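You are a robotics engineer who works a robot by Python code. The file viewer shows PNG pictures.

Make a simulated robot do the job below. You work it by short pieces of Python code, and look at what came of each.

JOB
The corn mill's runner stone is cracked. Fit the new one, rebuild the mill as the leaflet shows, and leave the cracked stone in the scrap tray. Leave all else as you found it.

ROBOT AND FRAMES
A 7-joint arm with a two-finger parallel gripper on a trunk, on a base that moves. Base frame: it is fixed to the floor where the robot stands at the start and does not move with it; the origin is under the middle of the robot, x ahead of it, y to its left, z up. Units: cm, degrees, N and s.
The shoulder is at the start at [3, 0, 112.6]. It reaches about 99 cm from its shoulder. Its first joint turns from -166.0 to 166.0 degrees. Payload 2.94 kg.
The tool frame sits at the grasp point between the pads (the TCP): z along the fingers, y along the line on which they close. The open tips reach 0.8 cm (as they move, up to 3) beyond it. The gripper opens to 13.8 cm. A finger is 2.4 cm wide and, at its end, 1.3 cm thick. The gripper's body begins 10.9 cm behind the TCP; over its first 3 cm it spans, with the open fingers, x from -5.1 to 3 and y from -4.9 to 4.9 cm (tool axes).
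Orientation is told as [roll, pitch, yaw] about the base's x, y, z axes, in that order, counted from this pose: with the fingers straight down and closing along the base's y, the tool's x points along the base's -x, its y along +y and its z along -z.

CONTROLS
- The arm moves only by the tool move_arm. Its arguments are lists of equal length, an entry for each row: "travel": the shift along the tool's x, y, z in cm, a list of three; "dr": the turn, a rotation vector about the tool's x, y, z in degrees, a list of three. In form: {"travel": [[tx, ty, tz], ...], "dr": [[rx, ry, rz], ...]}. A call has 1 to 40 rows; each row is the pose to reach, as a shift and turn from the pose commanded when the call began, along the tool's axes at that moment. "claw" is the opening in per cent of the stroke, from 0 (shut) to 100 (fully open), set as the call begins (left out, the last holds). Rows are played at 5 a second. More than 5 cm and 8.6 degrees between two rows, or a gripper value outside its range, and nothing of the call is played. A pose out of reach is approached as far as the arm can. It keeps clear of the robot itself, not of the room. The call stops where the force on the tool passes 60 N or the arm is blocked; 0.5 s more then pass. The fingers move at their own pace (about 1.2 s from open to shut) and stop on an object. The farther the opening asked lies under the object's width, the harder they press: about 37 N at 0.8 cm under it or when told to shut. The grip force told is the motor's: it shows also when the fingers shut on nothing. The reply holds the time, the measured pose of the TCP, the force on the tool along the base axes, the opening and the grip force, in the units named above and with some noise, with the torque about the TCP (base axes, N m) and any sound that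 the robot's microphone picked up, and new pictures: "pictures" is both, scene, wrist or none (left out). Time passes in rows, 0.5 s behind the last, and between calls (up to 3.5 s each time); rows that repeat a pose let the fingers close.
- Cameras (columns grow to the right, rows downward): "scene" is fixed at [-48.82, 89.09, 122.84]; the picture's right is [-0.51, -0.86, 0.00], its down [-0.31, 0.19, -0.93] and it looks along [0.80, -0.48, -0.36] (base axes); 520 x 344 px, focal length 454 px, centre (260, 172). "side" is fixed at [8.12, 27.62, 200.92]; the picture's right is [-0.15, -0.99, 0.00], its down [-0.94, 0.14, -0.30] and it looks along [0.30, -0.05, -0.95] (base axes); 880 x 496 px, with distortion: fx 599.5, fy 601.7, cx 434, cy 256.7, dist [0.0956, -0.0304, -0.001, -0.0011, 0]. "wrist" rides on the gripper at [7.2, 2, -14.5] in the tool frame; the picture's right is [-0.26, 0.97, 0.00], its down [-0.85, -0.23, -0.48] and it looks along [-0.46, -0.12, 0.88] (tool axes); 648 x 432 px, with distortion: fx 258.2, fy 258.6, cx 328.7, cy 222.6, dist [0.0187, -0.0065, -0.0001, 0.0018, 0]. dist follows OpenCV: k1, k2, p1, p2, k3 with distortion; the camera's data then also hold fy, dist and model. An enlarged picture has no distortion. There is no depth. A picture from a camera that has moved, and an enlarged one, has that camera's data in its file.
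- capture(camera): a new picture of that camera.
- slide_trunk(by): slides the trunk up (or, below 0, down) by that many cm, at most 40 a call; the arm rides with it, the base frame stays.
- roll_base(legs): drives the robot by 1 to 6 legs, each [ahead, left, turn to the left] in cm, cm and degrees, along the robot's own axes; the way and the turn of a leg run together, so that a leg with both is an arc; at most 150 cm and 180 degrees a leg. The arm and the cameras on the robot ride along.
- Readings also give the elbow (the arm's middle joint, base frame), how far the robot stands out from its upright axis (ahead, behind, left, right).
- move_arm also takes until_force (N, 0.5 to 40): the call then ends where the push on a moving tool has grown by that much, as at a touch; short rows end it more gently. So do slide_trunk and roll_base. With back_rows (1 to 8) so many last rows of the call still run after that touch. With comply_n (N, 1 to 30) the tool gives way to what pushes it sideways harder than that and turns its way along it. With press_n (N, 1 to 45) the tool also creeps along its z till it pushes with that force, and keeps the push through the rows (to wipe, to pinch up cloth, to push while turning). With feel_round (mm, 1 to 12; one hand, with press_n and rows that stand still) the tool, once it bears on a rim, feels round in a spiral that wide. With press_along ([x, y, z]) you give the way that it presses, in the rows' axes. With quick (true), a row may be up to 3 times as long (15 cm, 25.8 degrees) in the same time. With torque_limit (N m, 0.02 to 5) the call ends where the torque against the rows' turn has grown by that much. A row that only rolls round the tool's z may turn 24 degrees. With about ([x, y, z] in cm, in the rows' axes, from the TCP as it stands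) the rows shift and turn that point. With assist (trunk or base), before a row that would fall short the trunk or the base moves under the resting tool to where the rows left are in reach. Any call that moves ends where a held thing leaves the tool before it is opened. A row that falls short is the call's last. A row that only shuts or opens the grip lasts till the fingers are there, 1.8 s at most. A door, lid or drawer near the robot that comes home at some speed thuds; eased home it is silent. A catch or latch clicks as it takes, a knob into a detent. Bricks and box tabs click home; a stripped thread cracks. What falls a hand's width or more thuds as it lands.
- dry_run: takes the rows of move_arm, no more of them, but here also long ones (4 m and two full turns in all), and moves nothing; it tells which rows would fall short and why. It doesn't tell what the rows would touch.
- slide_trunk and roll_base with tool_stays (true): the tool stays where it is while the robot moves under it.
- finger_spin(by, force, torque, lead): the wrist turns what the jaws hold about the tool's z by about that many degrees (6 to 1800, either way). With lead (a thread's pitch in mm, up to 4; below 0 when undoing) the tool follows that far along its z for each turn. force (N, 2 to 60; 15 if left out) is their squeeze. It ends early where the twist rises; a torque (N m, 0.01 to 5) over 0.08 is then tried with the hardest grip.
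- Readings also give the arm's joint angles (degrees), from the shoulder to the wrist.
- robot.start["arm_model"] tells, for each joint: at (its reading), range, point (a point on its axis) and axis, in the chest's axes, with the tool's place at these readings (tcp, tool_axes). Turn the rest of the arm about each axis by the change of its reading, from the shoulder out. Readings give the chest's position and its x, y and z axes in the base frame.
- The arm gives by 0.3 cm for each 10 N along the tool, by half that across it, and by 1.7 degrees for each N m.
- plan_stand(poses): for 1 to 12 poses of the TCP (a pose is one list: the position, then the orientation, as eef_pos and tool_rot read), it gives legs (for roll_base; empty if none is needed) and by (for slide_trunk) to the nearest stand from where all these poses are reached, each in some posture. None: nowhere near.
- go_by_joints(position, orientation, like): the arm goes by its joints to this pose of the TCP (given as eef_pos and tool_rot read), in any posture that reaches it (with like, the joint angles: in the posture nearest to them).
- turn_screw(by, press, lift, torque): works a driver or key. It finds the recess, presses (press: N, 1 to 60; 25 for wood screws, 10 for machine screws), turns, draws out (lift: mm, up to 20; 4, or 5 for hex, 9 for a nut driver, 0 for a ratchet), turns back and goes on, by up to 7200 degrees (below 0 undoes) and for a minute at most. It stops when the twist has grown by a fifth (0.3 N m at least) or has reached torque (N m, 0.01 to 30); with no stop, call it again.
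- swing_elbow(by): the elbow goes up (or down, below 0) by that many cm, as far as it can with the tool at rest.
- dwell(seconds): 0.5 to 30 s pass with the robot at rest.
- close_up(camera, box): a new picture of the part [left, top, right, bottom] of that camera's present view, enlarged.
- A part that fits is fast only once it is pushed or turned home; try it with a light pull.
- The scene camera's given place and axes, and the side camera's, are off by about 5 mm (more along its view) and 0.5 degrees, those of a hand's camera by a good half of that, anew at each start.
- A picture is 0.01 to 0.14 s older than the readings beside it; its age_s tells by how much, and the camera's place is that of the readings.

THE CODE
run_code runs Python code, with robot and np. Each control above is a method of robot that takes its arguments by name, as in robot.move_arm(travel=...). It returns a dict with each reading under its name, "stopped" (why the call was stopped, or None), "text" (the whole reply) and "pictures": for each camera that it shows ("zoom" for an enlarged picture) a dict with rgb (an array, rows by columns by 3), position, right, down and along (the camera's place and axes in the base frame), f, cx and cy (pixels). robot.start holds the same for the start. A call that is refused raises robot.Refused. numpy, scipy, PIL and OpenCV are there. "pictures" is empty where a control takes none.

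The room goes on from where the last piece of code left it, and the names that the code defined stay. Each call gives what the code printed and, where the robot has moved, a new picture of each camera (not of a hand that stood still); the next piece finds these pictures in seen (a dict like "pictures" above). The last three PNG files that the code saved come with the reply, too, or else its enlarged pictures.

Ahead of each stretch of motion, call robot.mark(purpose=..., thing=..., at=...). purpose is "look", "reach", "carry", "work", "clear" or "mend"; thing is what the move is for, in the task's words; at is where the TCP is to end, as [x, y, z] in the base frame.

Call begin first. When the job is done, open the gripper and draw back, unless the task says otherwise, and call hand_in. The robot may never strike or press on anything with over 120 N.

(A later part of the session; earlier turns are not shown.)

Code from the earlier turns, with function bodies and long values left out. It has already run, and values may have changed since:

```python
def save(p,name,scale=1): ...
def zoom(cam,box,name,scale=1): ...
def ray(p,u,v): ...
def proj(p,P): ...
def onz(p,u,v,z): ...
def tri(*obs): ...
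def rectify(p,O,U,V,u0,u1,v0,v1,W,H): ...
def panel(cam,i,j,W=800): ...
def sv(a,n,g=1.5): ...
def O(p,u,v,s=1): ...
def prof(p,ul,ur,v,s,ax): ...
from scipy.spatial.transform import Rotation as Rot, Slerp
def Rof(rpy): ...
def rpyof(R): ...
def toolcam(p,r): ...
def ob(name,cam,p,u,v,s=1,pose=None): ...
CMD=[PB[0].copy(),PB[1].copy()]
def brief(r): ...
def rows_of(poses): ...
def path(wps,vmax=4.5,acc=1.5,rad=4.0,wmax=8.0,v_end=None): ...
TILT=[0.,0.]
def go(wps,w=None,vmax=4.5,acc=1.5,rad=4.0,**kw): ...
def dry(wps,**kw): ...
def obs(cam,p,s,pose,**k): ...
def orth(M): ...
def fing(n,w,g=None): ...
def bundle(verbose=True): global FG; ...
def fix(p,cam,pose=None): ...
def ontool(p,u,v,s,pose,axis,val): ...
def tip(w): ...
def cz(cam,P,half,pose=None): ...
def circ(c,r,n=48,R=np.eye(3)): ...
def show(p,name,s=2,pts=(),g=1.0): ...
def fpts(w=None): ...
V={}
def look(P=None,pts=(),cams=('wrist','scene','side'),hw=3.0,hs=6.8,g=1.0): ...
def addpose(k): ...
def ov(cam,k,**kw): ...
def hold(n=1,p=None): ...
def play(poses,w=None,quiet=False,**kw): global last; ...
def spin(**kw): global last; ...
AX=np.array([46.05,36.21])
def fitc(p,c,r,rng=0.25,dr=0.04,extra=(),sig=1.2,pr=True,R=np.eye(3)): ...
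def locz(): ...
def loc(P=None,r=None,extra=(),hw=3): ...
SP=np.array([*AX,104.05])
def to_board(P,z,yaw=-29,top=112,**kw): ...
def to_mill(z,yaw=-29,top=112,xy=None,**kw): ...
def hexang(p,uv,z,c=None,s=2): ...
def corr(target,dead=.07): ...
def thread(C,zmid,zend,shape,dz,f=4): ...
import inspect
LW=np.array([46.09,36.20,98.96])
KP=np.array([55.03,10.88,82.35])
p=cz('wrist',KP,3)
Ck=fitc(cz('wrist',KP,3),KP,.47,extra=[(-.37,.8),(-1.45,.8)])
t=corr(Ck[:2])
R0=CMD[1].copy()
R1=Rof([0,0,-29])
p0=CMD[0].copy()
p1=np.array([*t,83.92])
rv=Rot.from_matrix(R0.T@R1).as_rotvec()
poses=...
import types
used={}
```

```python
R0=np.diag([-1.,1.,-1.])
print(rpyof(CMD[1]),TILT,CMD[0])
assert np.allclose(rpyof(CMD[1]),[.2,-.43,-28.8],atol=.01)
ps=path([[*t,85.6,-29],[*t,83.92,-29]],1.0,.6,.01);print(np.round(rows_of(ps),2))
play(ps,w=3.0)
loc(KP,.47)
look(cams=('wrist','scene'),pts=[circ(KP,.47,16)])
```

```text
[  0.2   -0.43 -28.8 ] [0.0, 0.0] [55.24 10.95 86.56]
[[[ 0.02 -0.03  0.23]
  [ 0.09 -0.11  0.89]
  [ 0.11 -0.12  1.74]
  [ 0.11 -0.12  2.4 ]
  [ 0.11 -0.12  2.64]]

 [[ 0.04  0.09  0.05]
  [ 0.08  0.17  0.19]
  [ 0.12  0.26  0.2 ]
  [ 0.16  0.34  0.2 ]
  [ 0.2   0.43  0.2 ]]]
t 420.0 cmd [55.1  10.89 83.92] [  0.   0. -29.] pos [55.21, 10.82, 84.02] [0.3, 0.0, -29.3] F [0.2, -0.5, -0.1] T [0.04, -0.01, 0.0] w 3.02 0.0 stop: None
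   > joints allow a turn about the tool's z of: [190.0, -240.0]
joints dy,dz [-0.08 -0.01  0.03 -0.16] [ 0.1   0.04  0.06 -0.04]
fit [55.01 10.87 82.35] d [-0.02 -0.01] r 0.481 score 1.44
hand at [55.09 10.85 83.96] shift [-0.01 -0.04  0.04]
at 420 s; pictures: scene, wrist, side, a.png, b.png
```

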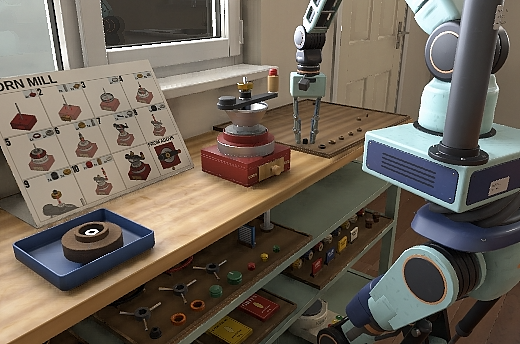

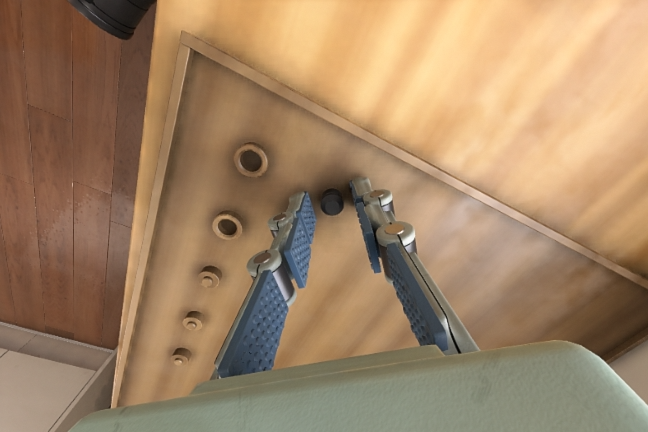

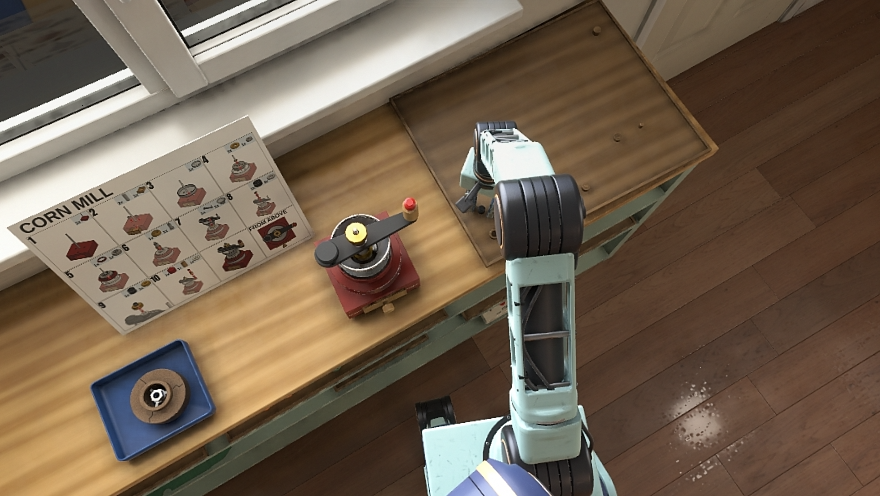

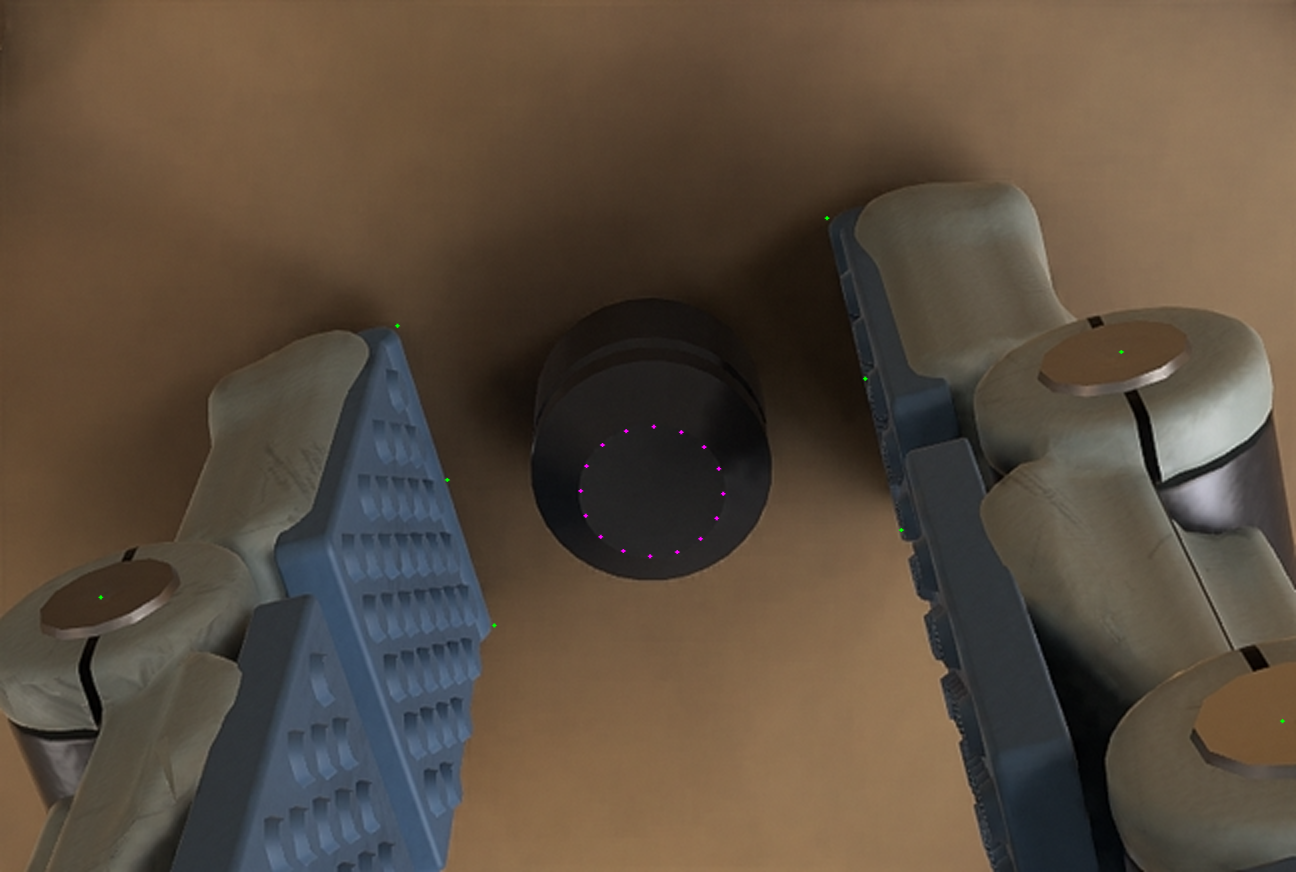

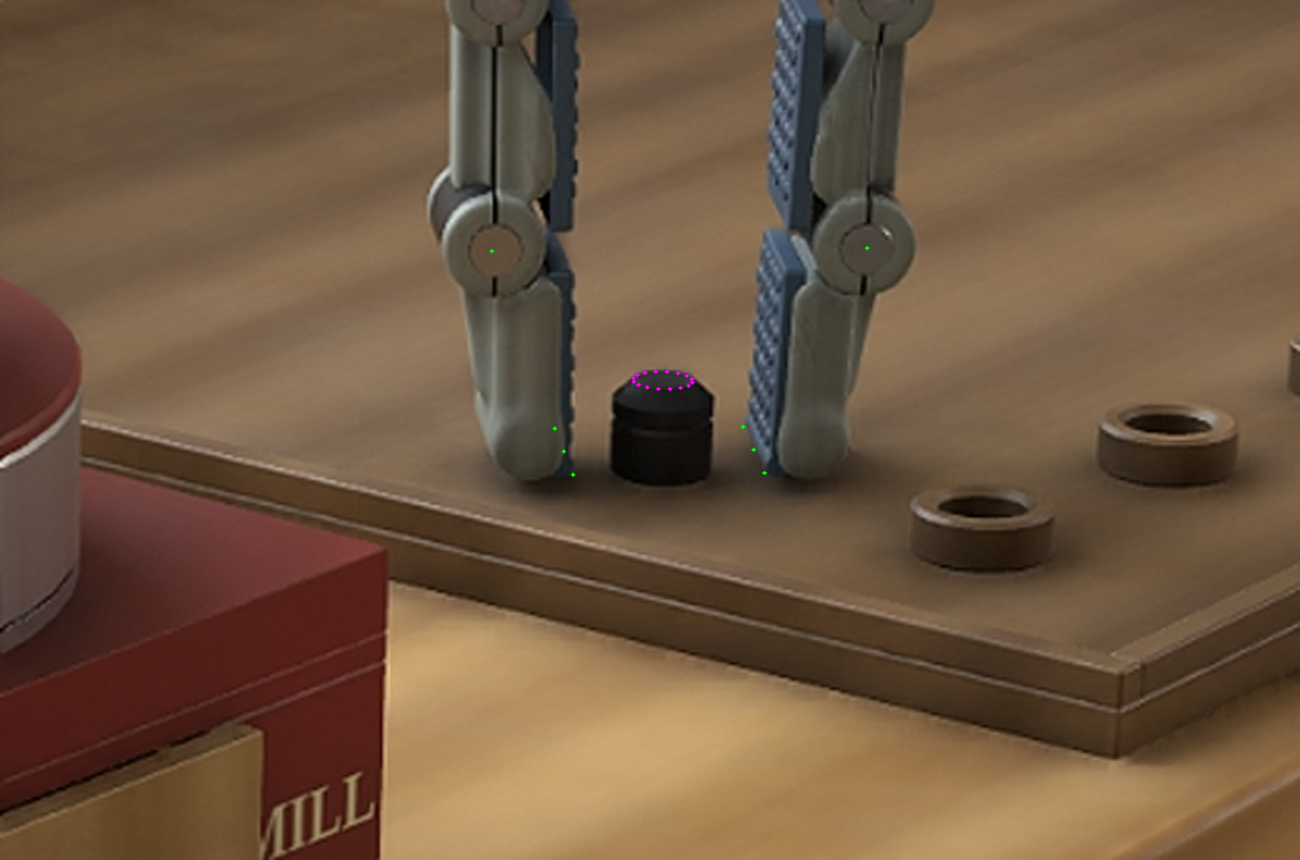

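```python
CAPS=dict(r=.47,extra=[(-.37,.8),(-1.45,.8)])
r=play(hold(1,CMD[0]+[-.02,0,-.06]),w=0.7)
assert 1.4<r['gripper_width']<1.7 and r['gripper_force']>15
loc();DZ=CMD[0][2]-82.35;print('DZ',DZ)
Ck=fitc(cz('wrist',KP,3),CMD[0]-[0,0,DZ],**CAPS);print('in hand',Ck-CMD[0])
robot.mark(purpose='carry',thing='black cap',at=[46.05,36.21,106.3])
to_mill(107.65)
loc()
P=CMD[0]-[0,0,DZ]
p=cz('wrist',P-[0,0,2],3.2);C=fitc(p,P,**CAPS);print('off',C-SP,'in hand',C-CMD[0])
V['wrist']=p
show(p,'a.png',2,[fpts(),circ(C,.47,30),circ([*AX,102.58],.54,30),circ([*AX,102.46],1.85,60),circ(C-[0,0,1.45],.8,40)])
V['scene']=cz('scene',P-[0,0,1.5],6.8);show(V['scene'],'b.png',2.5,[fpts(),circ(C,.47,10),circ(SP,.3,8)])
V['side']=cz('side',P,7.4);show(V['side'],'c.png',1.5,[fpts(),circ(C,.47,12),circ([*AX,102.46],1.85,30)])
```

```text
t 420.8 cmd [55.07 10.85 83.9 ] [  0.   0. -29.] pos [55.14, 10.9, 83.85] [0.4, 0.1, -29.2] F [0.9, 0.8, 1.5] T [0.03, 0.01, -0.01] w 1.58 31.4 stop: None
   > joints allow a turn about the tool's z of: [190.0, -240.0]
joints dy,dz [0.01 0.17 0.03 0.01] [ 0.04 -0.03 -0.05 -0.1 ]
hand at [55.1  10.9  83.87] shift [ 0.03  0.05 -0.03]
DZ 1.5162927577925132
fit [55.02 10.94 82.35] d [-0.07  0.04] r 0.480 score 4.21
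in hand [-0.07  0.04 -1.52]
t 424.9 cmd [ 46.05  36.21 107.65] [  0.   0. -29.] pos [45.91, 36.09, 107.76] [0.3, 0.1, -29.1] F [-0.3, 0.0, -0.5] T [0.0, 0.01, 0.02] w 1.58 31.1 stop: None
   > joints allow a turn about the tool's z of: [120.0, -280.0]
joints dy,dz [-0.21 -0.03 -0.12 -0.14] [0.08 0.05 0.04 0.03]
hand at [ 45.99  36.1  107.7 ] shift [-0.06 -0.11  0.05]
fit [ 45.91  36.14 106.18] d [-0.08  0.04] r 0.479 score 5.78
off [-0.14 -0.07  2.13] in hand [-0.08  0.04 -1.52]
at 425 s; pictures: scene, wrist, side, a.png, b.png, c.png
```

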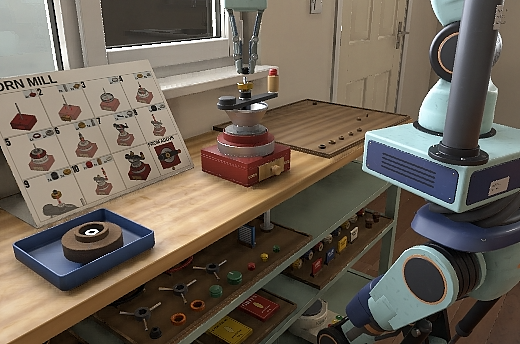

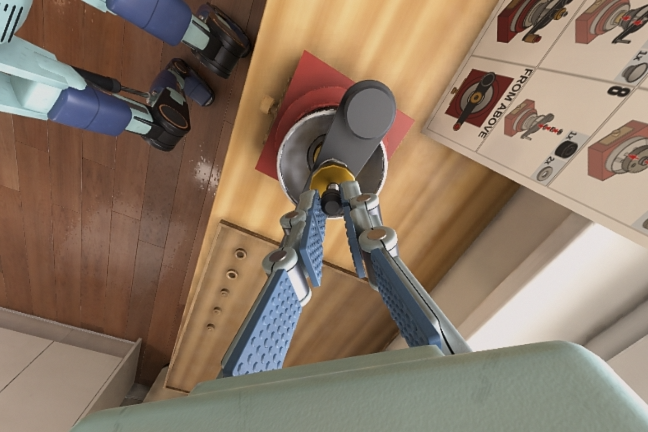

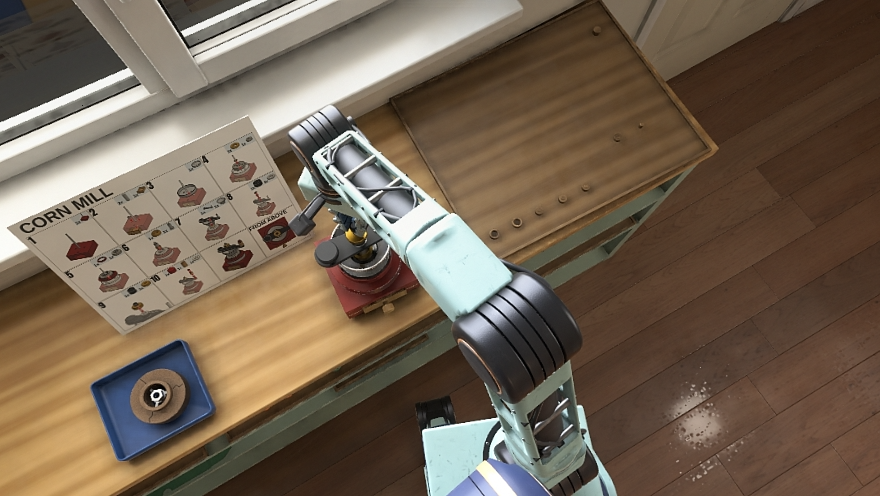

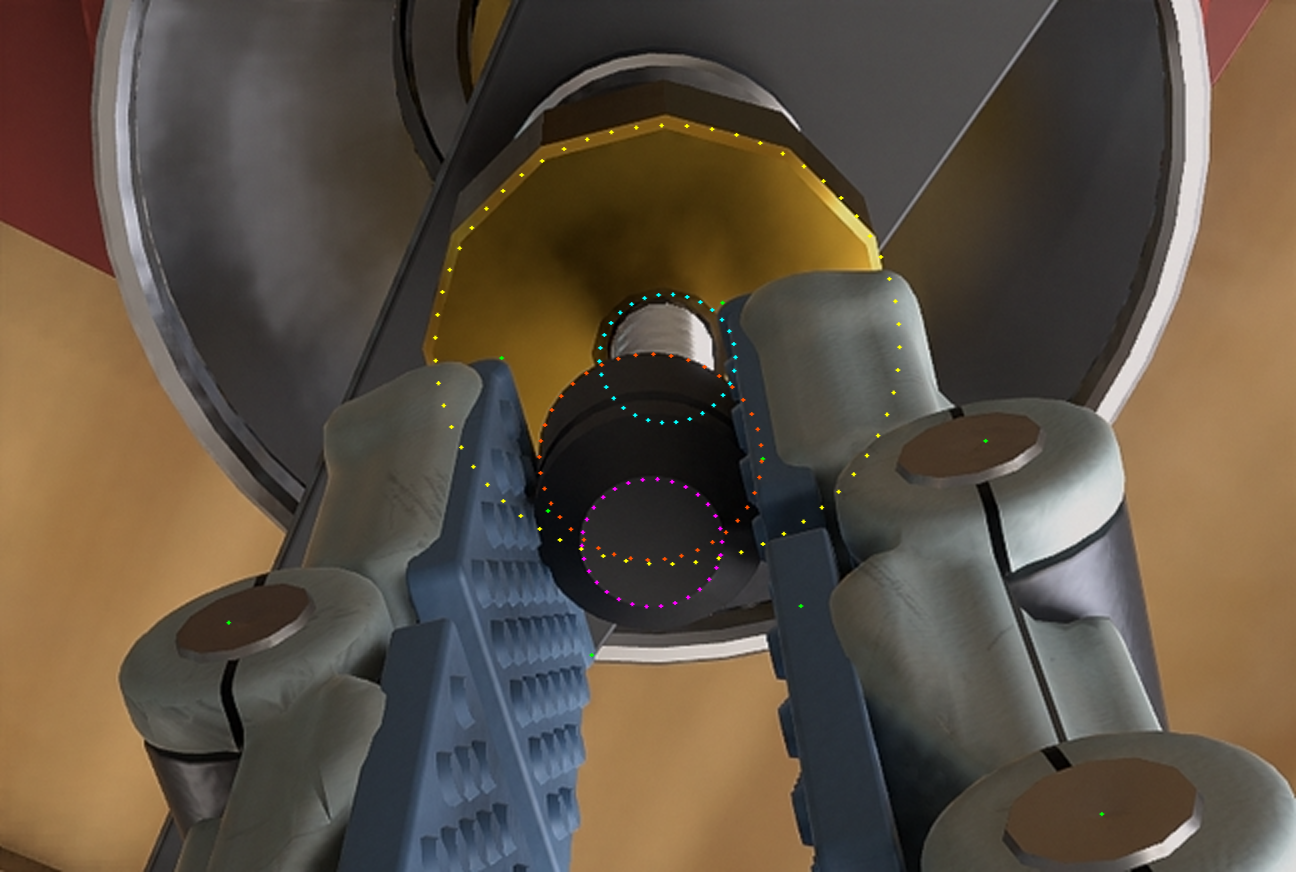

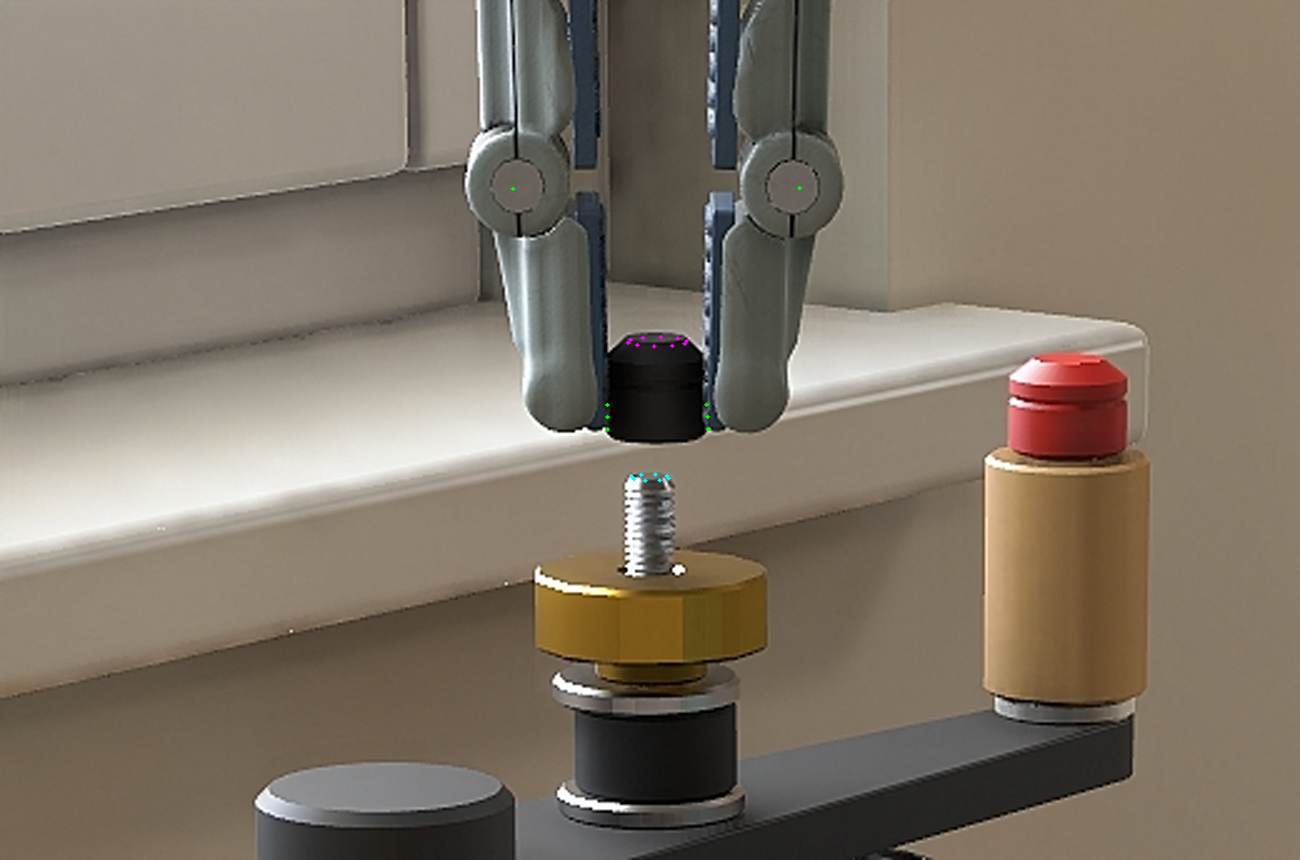

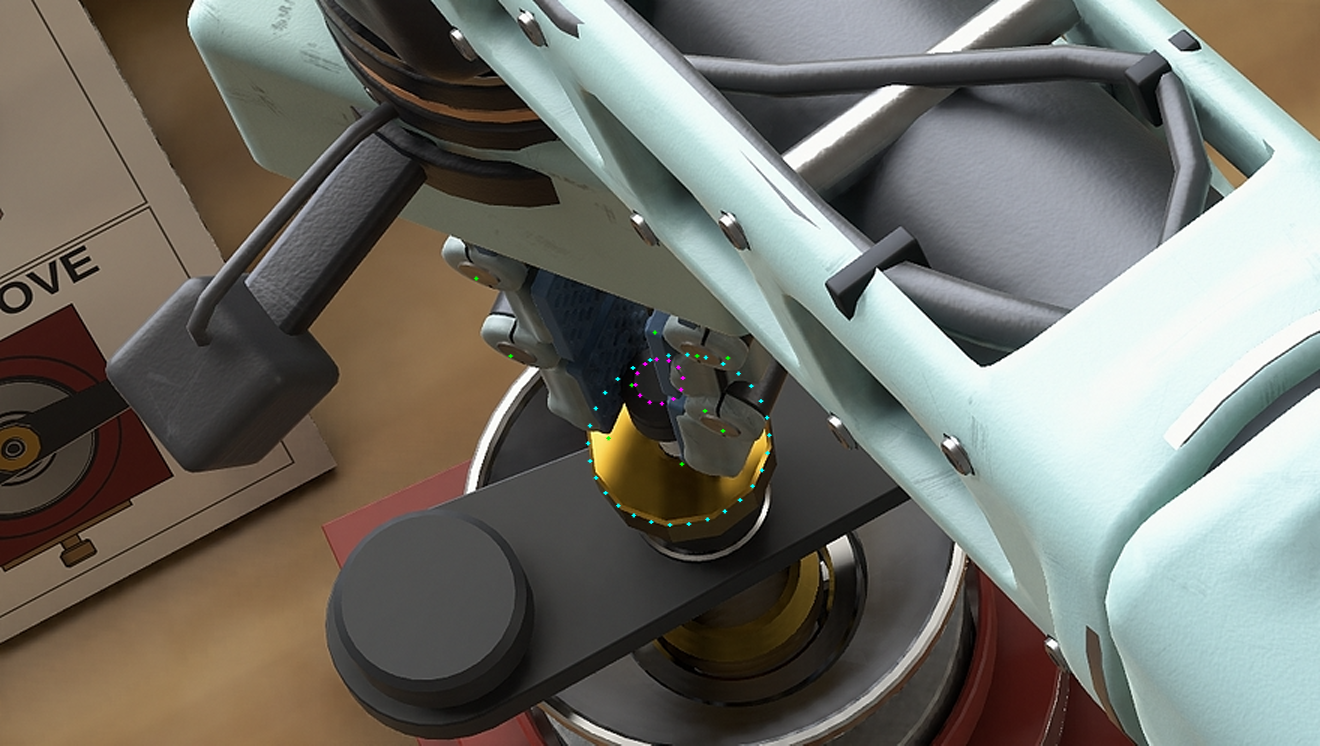

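```python
p=V['wrist']
n1=fitc(p,[*AX,102.58],.54,rng=.15,dr=.005)
n2=fitc(p,LW,1.5,extra=[(.08,1.41)],dr=.005)
vs=np.array([onz(*O(p,u,v,2),102.48) for u,v in((666,114),(541,145),(453,231),(423,350),(790,146),(877,233))])
from scipy.optimize import least_squares
s_=least_squares(lambda q:np.linalg.norm(vs[:,:2]-q[:2],axis=1)-q[2],[*AX,1.9]);print(s_.x,s_.fun)
cb=fitc(p,C-[0,0,1.45],.8,rng=.12,dr=.005)
print(C)
```

```text
fit [ 45.96  36.08 102.58] d [-0.09 -0.13] r 0.535 score 1.71
fit [46.03 36.2  98.96] d [-0.06 -0.  ] r 1.505 score 3.34
[46.01 36.21  1.92] [-0.01  0.    0.   -0.    0.    0.  ]
fit [ 45.89  36.14 104.73] d [-0.02  0.  ] r 0.795 score 2.02
[ 45.91  36.14 106.18]
at 425 s; pictures: none, as the robot has not moved
```

```python
CMD[0]=CMD[0]+np.array([.04,0,0])
t=CMD[0][:2]+np.array([.06,.045])
r=go([[*t,CMD[0][2]-.2,-29,.18],[*t,106.15,-29,.16]],vmax=.2,acc=.2,until_force=4,rad=.01)
print(r['text'])
def capcheck():
    global C
    d=locz();pose=(CMD[0]+d,CMD[1].copy());P=pose[0]-[0,0,DZ]
    p=cz('wrist',P-[0,0,1.5],3.2,pose);C=fitc(p,P,**CAPS);print('hand',pose[0],'off',C-SP,'in hand',C-pose[0])
    fitc(p,LW,1.5,extra=[(.08,1.41)],dr=.005)
    show(p,'a.png',2,[circ(C,.47,30),circ([*AX,102.48],1.92,60),circ(C-[0,0,1.45],.8,40)],1.4)
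    zoom('scene',[205,62,292,119],'c.png',2.5)
capcheck()
```

```text
t 427.6 cmd [ 46.09  36.15 106.34] [  0.   0. -29.] pos [46.17, 36.08, 106.34] [0.3, 0.1, -29.1] F [0.0, -0.8, 0.7] T [0.0, 0.0, -0.02] w 1.58 31.1 stop: stopped in row 11: the force on the tool changed by as much as was asked; the commanded pose now lies on the row's line, as far along as the tool got
   > joints allow a turn about the tool's z of: [120.0, -280.0]
   > stopped in row 11: the force on the tool changed by as much as was asked; the commanded pose now lies on the row's line, as far along as the tool got
t: 427.6
eef_pos: [46.17, 36.08, 106.34]
tool_rot: [0.3, 0.1, -29.1]
wrist_force: [0.0, -0.8, 0.7]
wrist_torque: [0.0, 0.0, -0.02]
gripper_width: 1.58
gripper_force: 31.1
joint angles: [-25.0, 17.5, 5.0, 98.8, -1.4, 63.5, 59.6]
elbow: [17.72, 19.15, 145.87]
joints allow a turn about the tool's z of: [120.0, -280.0]
trunk travel left (down, up): [-34.7, 10.7]
robot x, y, heading: [1.81, 12.83, 0.2]
stands out: [49.3, 28.3, 30.4, 28.3]
chest position: [2.05, 13.27, 112.78]
chest axes: [[1.0, 0.0001, 0.0], [-0.0001, 1.0, 0.0], [0.0, 0.0, 1.0]]
stopped in row 11: the force on the tool changed by as much as was asked; the commanded pose now lies on the row's line, as far along as the tool got
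joints dy,dz [-0.05  0.17  0.03  0.01] [-0.03 -0.03 -0.07 -0.09]
fit [ 46.03  36.22 104.77] d [-0.08  0.04] r 0.482 score 6.28
hand [ 46.11  36.18 106.28] off [-0.02  0.01  0.72] in hand [-0.08  0.04 -1.52]
fit [46.06 36.18 98.96] d [-0.03 -0.02] r 1.505 score 3.79
at 428 s; pictures: scene, wrist, side, a.png, c.png
```

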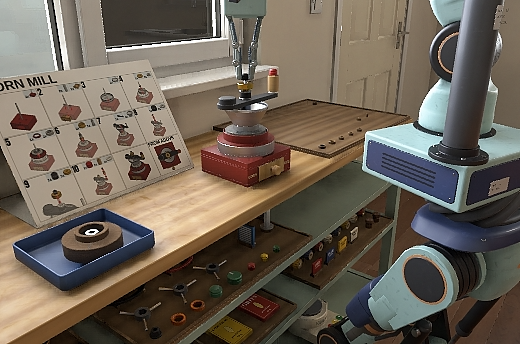

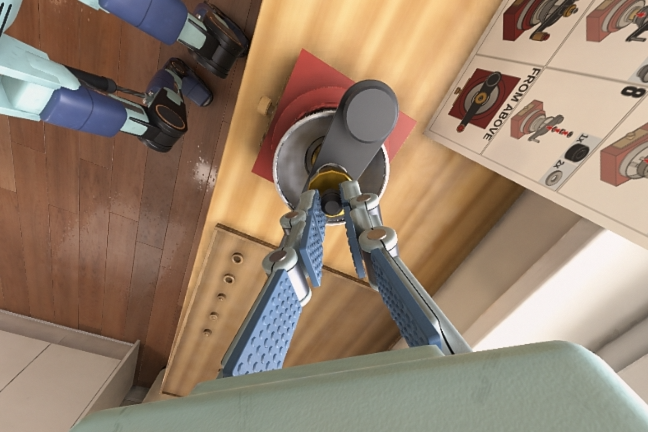

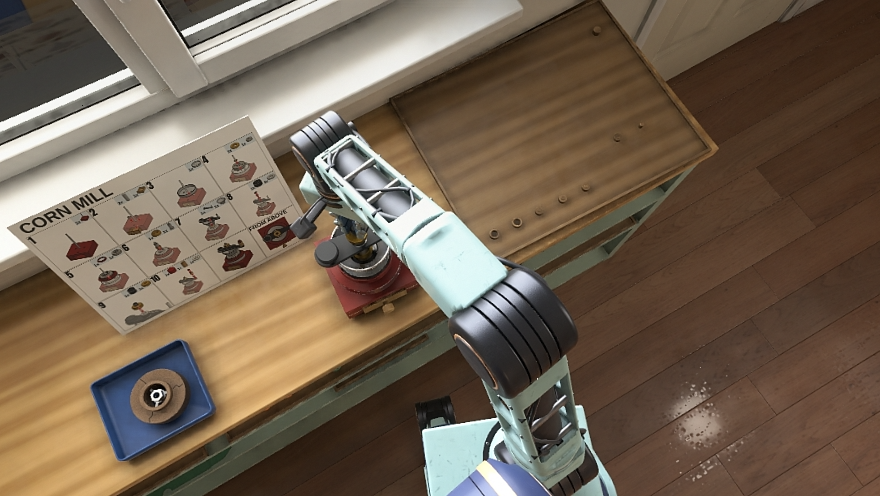

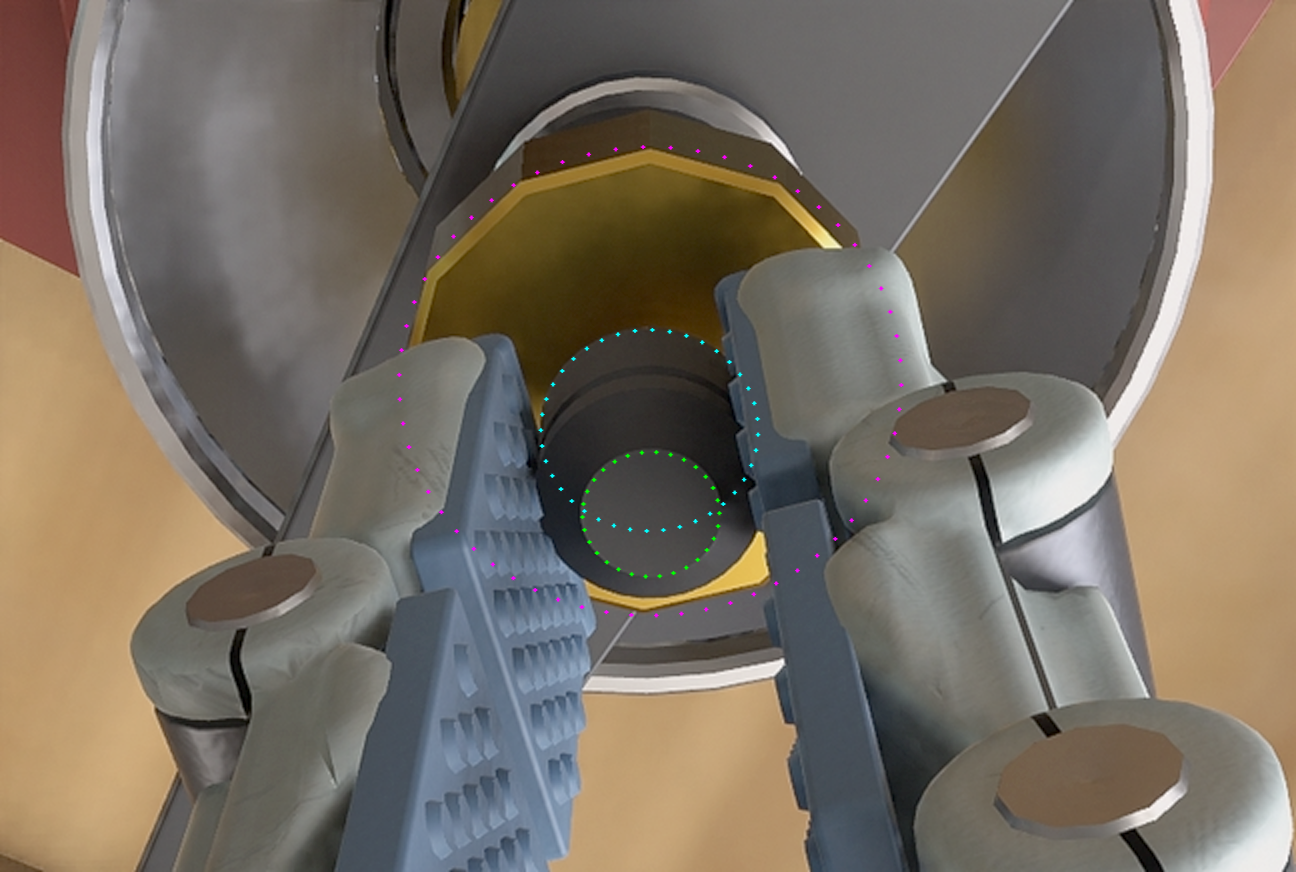

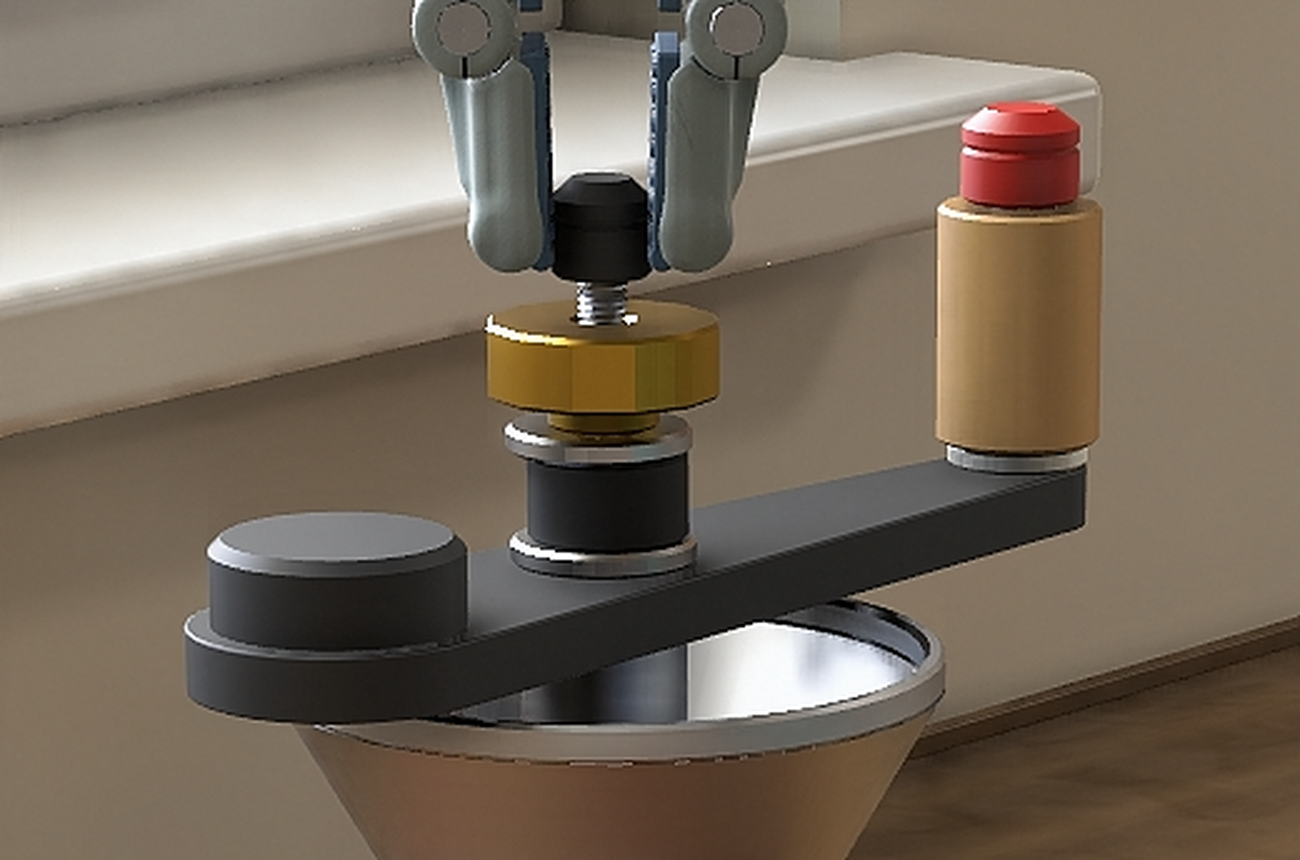

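```python
robot.mark(purpose='work',thing='black cap',at=[46.1,36.17,106.15])
Z0=CMD[0].copy()
r=go([[*Z0[:2],Z0[2]-.7,-29]],vmax=.12,acc=.2,until_force=20,rad=.01)
print(r['text'])
capcheck()
```

```text
t 429.2 cmd [ 46.09  36.15 105.64] [  0.   0. -29.] pos [46.05, 35.99, 106.31] [0.5, -0.1, -29.2] F [-0.1, -0.4, 10.1] T [-0.01, 0.0, 0.03] w 1.58 30.5 stop: None
   > joints allow a turn about the tool's z of: [120.0, -280.0]
   > heard: snap
t: 429.2
eef_pos: [46.05, 35.99, 106.31]
tool_rot: [0.5, -0.1, -29.2]
wrist_force: [-0.1, -0.4, 10.1]
wrist_torque: [-0.01, 0.0, 0.03]
gripper_width: 1.58
gripper_force: 30.5
joint angles: [-25.0, 17.6, 5.0, 99.0, -1.5, 63.0, 59.6]
elbow: [17.78, 19.4, 145.96]
joints allow a turn about the tool's z of: [120.0, -280.0]
trunk travel left (down, up): [-34.7, 10.7]
robot x, y, heading: [1.81, 12.83, 0.2]
stands out: [49.3, 28.3, 30.4, 28.3]
chest position: [1.97, 13.19, 112.64]
chest axes: [[1.0, 0.0, 0.001], [0.0, 1.0, 0.0006], [-0.001, -0.0006, 1.0]]
heard: snap
joints dy,dz [ 0.04  0.1  -0.05 -0.03] [0.23 0.52 0.54 0.48]
fit [ 46.02  36.2  104.57] d [-0.08  0.04] r 0.481 score 6.27
hand [ 46.1   36.16 106.08] off [-0.03 -0.01  0.52] in hand [-0.08  0.04 -1.52]
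fit [45.99 36.21 98.96] d [-0.1   0.01] r 1.501 score 3.94
at 429 s; pictures: scene, wrist, side, a.png, c.png
```

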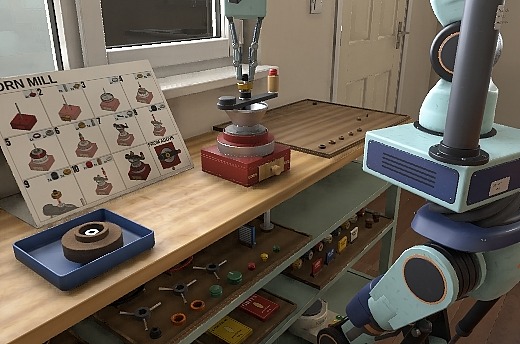

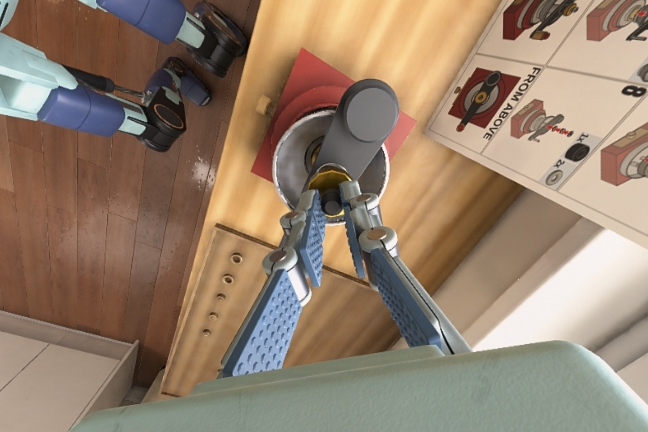

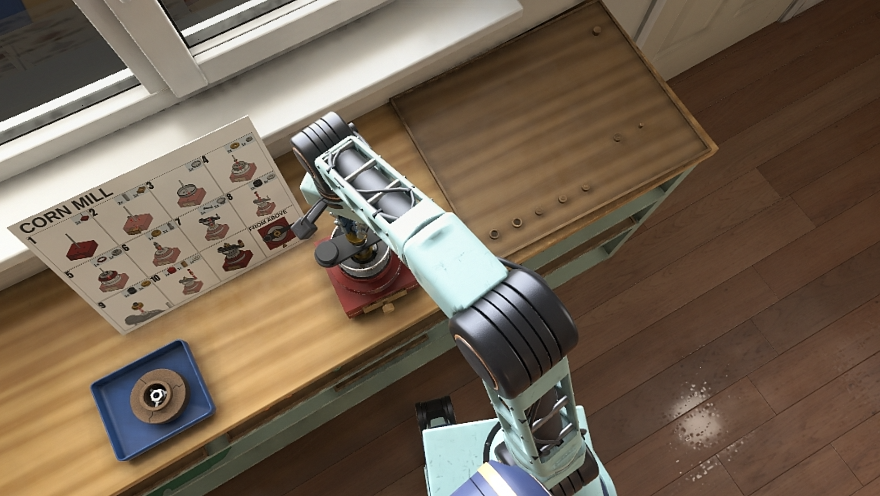

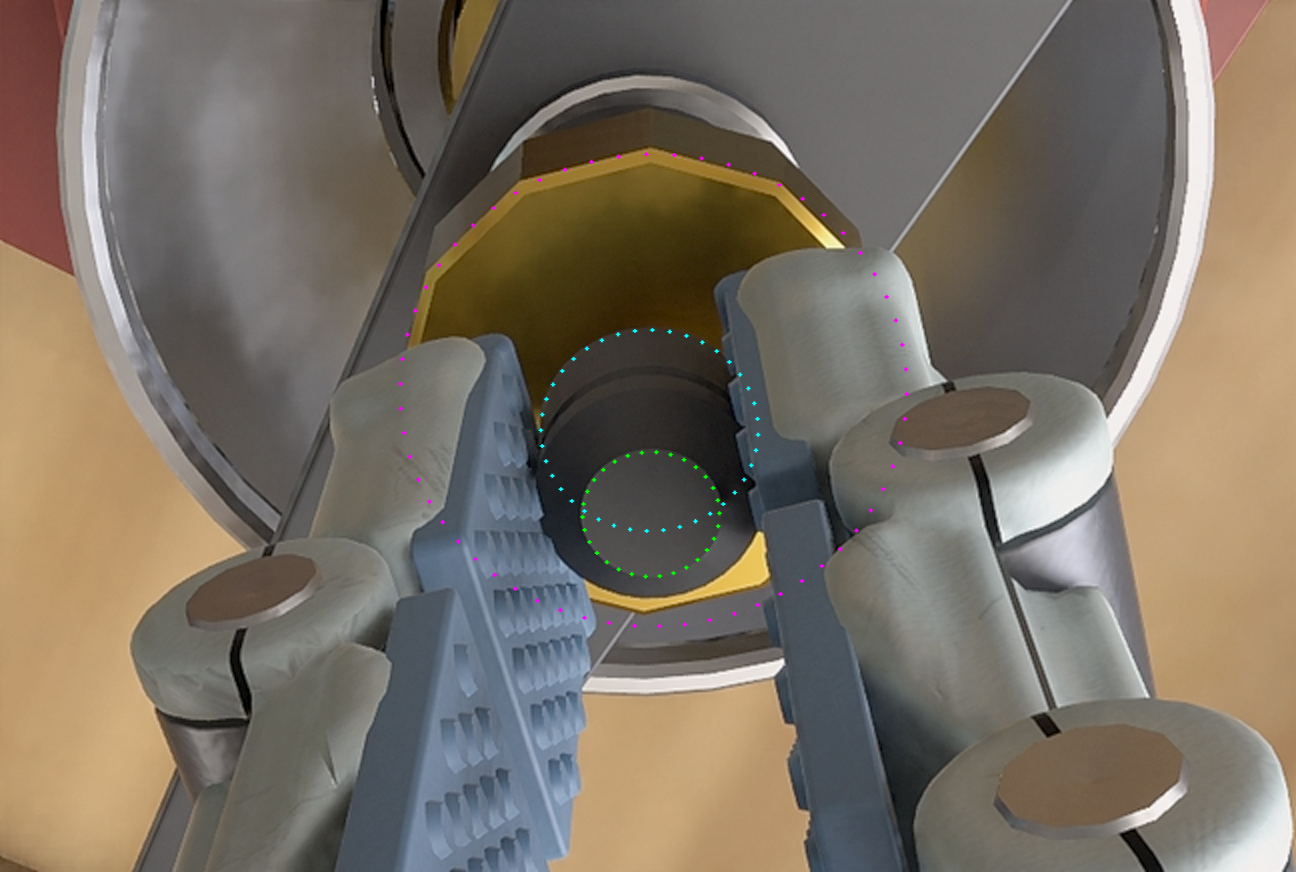

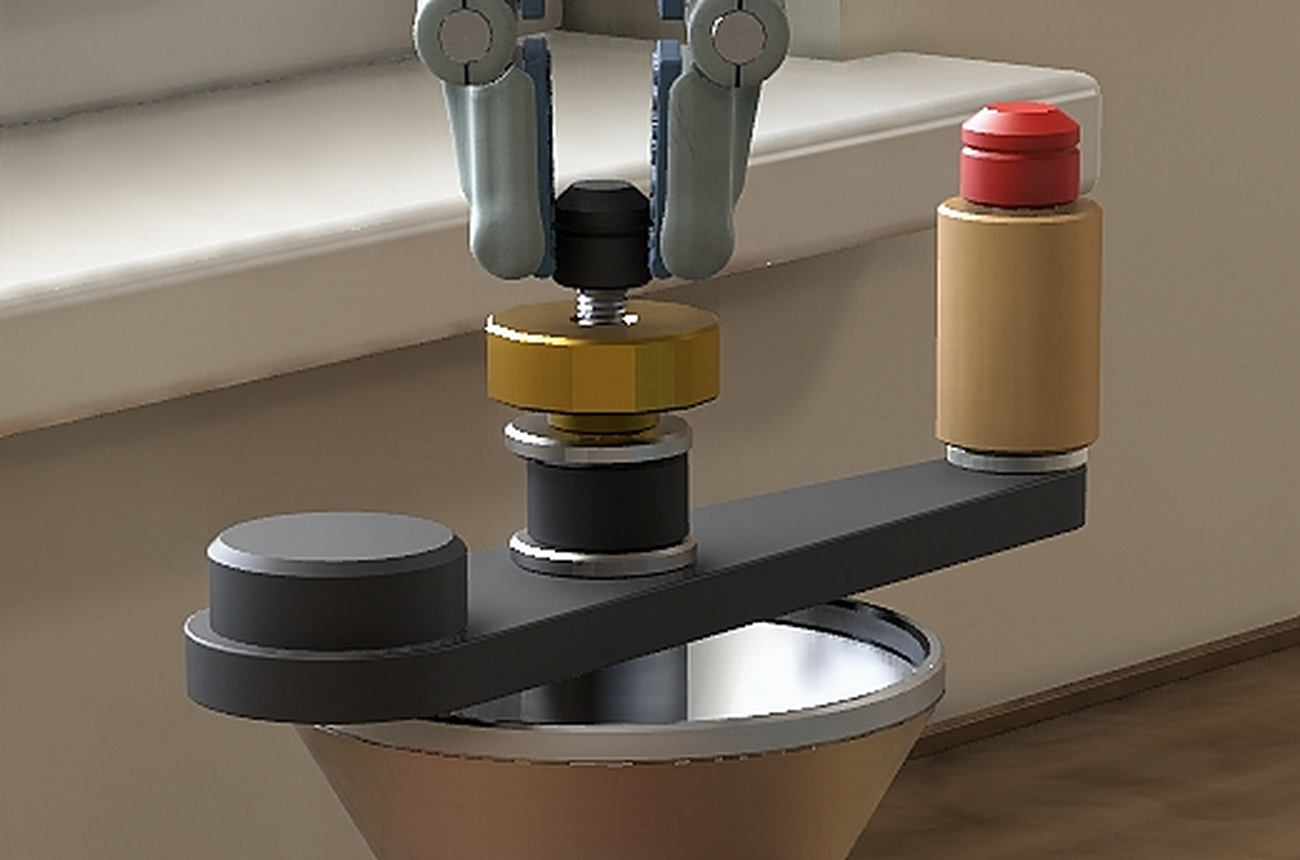

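```python
ps=path([[*Z0[:2],106.38,-29]],.2,.2,.01)
r=play(ps+[ps[-1]]*2)
print(r['text'])
capcheck()
```

```text
t 430.7 cmd [ 46.09  36.15 106.38] [  0.   0. -29.] pos [46.05, 36.0, 106.31] [0.4, 0.0, -29.3] F [2.1, 0.1, -2.4] T [0.05, -0.04, 0.0] w 1.58 31.5 stop: None
   > mean force: [2.25, -1.11, -2.71]
   > joints allow a turn about the tool's z of: [120.0, -280.0]
t: 430.7
eef_pos: [46.05, 36.0, 106.31]
tool_rot: [0.4, 0.0, -29.3]
wrist_force: [2.1, 0.1, -2.4]
mean force: [2.25, -1.11, -2.71]
wrist_torque: [0.05, -0.04, 0.0]
gripper_width: 1.58
gripper_force: 31.5
joint angles: [-25.0, 17.5, 5.0, 99.1, -1.4, 63.2, 59.6]
elbow: [17.41, 19.24, 146.11]
joints allow a turn about the tool's z of: [120.0, -280.0]
trunk travel left (down, up): [-34.7, 10.7]
robot x, y, heading: [1.81, 12.83, 0.2]
stands out: [49.3, 28.3, 30.4, 28.3]
chest position: [2.09, 13.11, 112.51]
chest axes: [[1.0, 0.0, -0.0005], [0.0, 1.0, 0.0001], [0.0005, -0.0001, 1.0]]
joints dy,dz [-0.06  0.11  0.02 -0.01] [-0.19 -0.21 -0.23 -0.25]
fit [ 46.02  36.2  104.64] d [-0.07  0.04] r 0.482 score 6.26
hand [ 46.1   36.16 106.16] off [-0.03 -0.01  0.59] in hand [-0.07  0.04 -1.52]
fit [46.03 36.18 98.96] d [-0.06 -0.02] r 1.504 score 3.91
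at 431 s; pictures: scene, wrist, side, a.png, c.png
```

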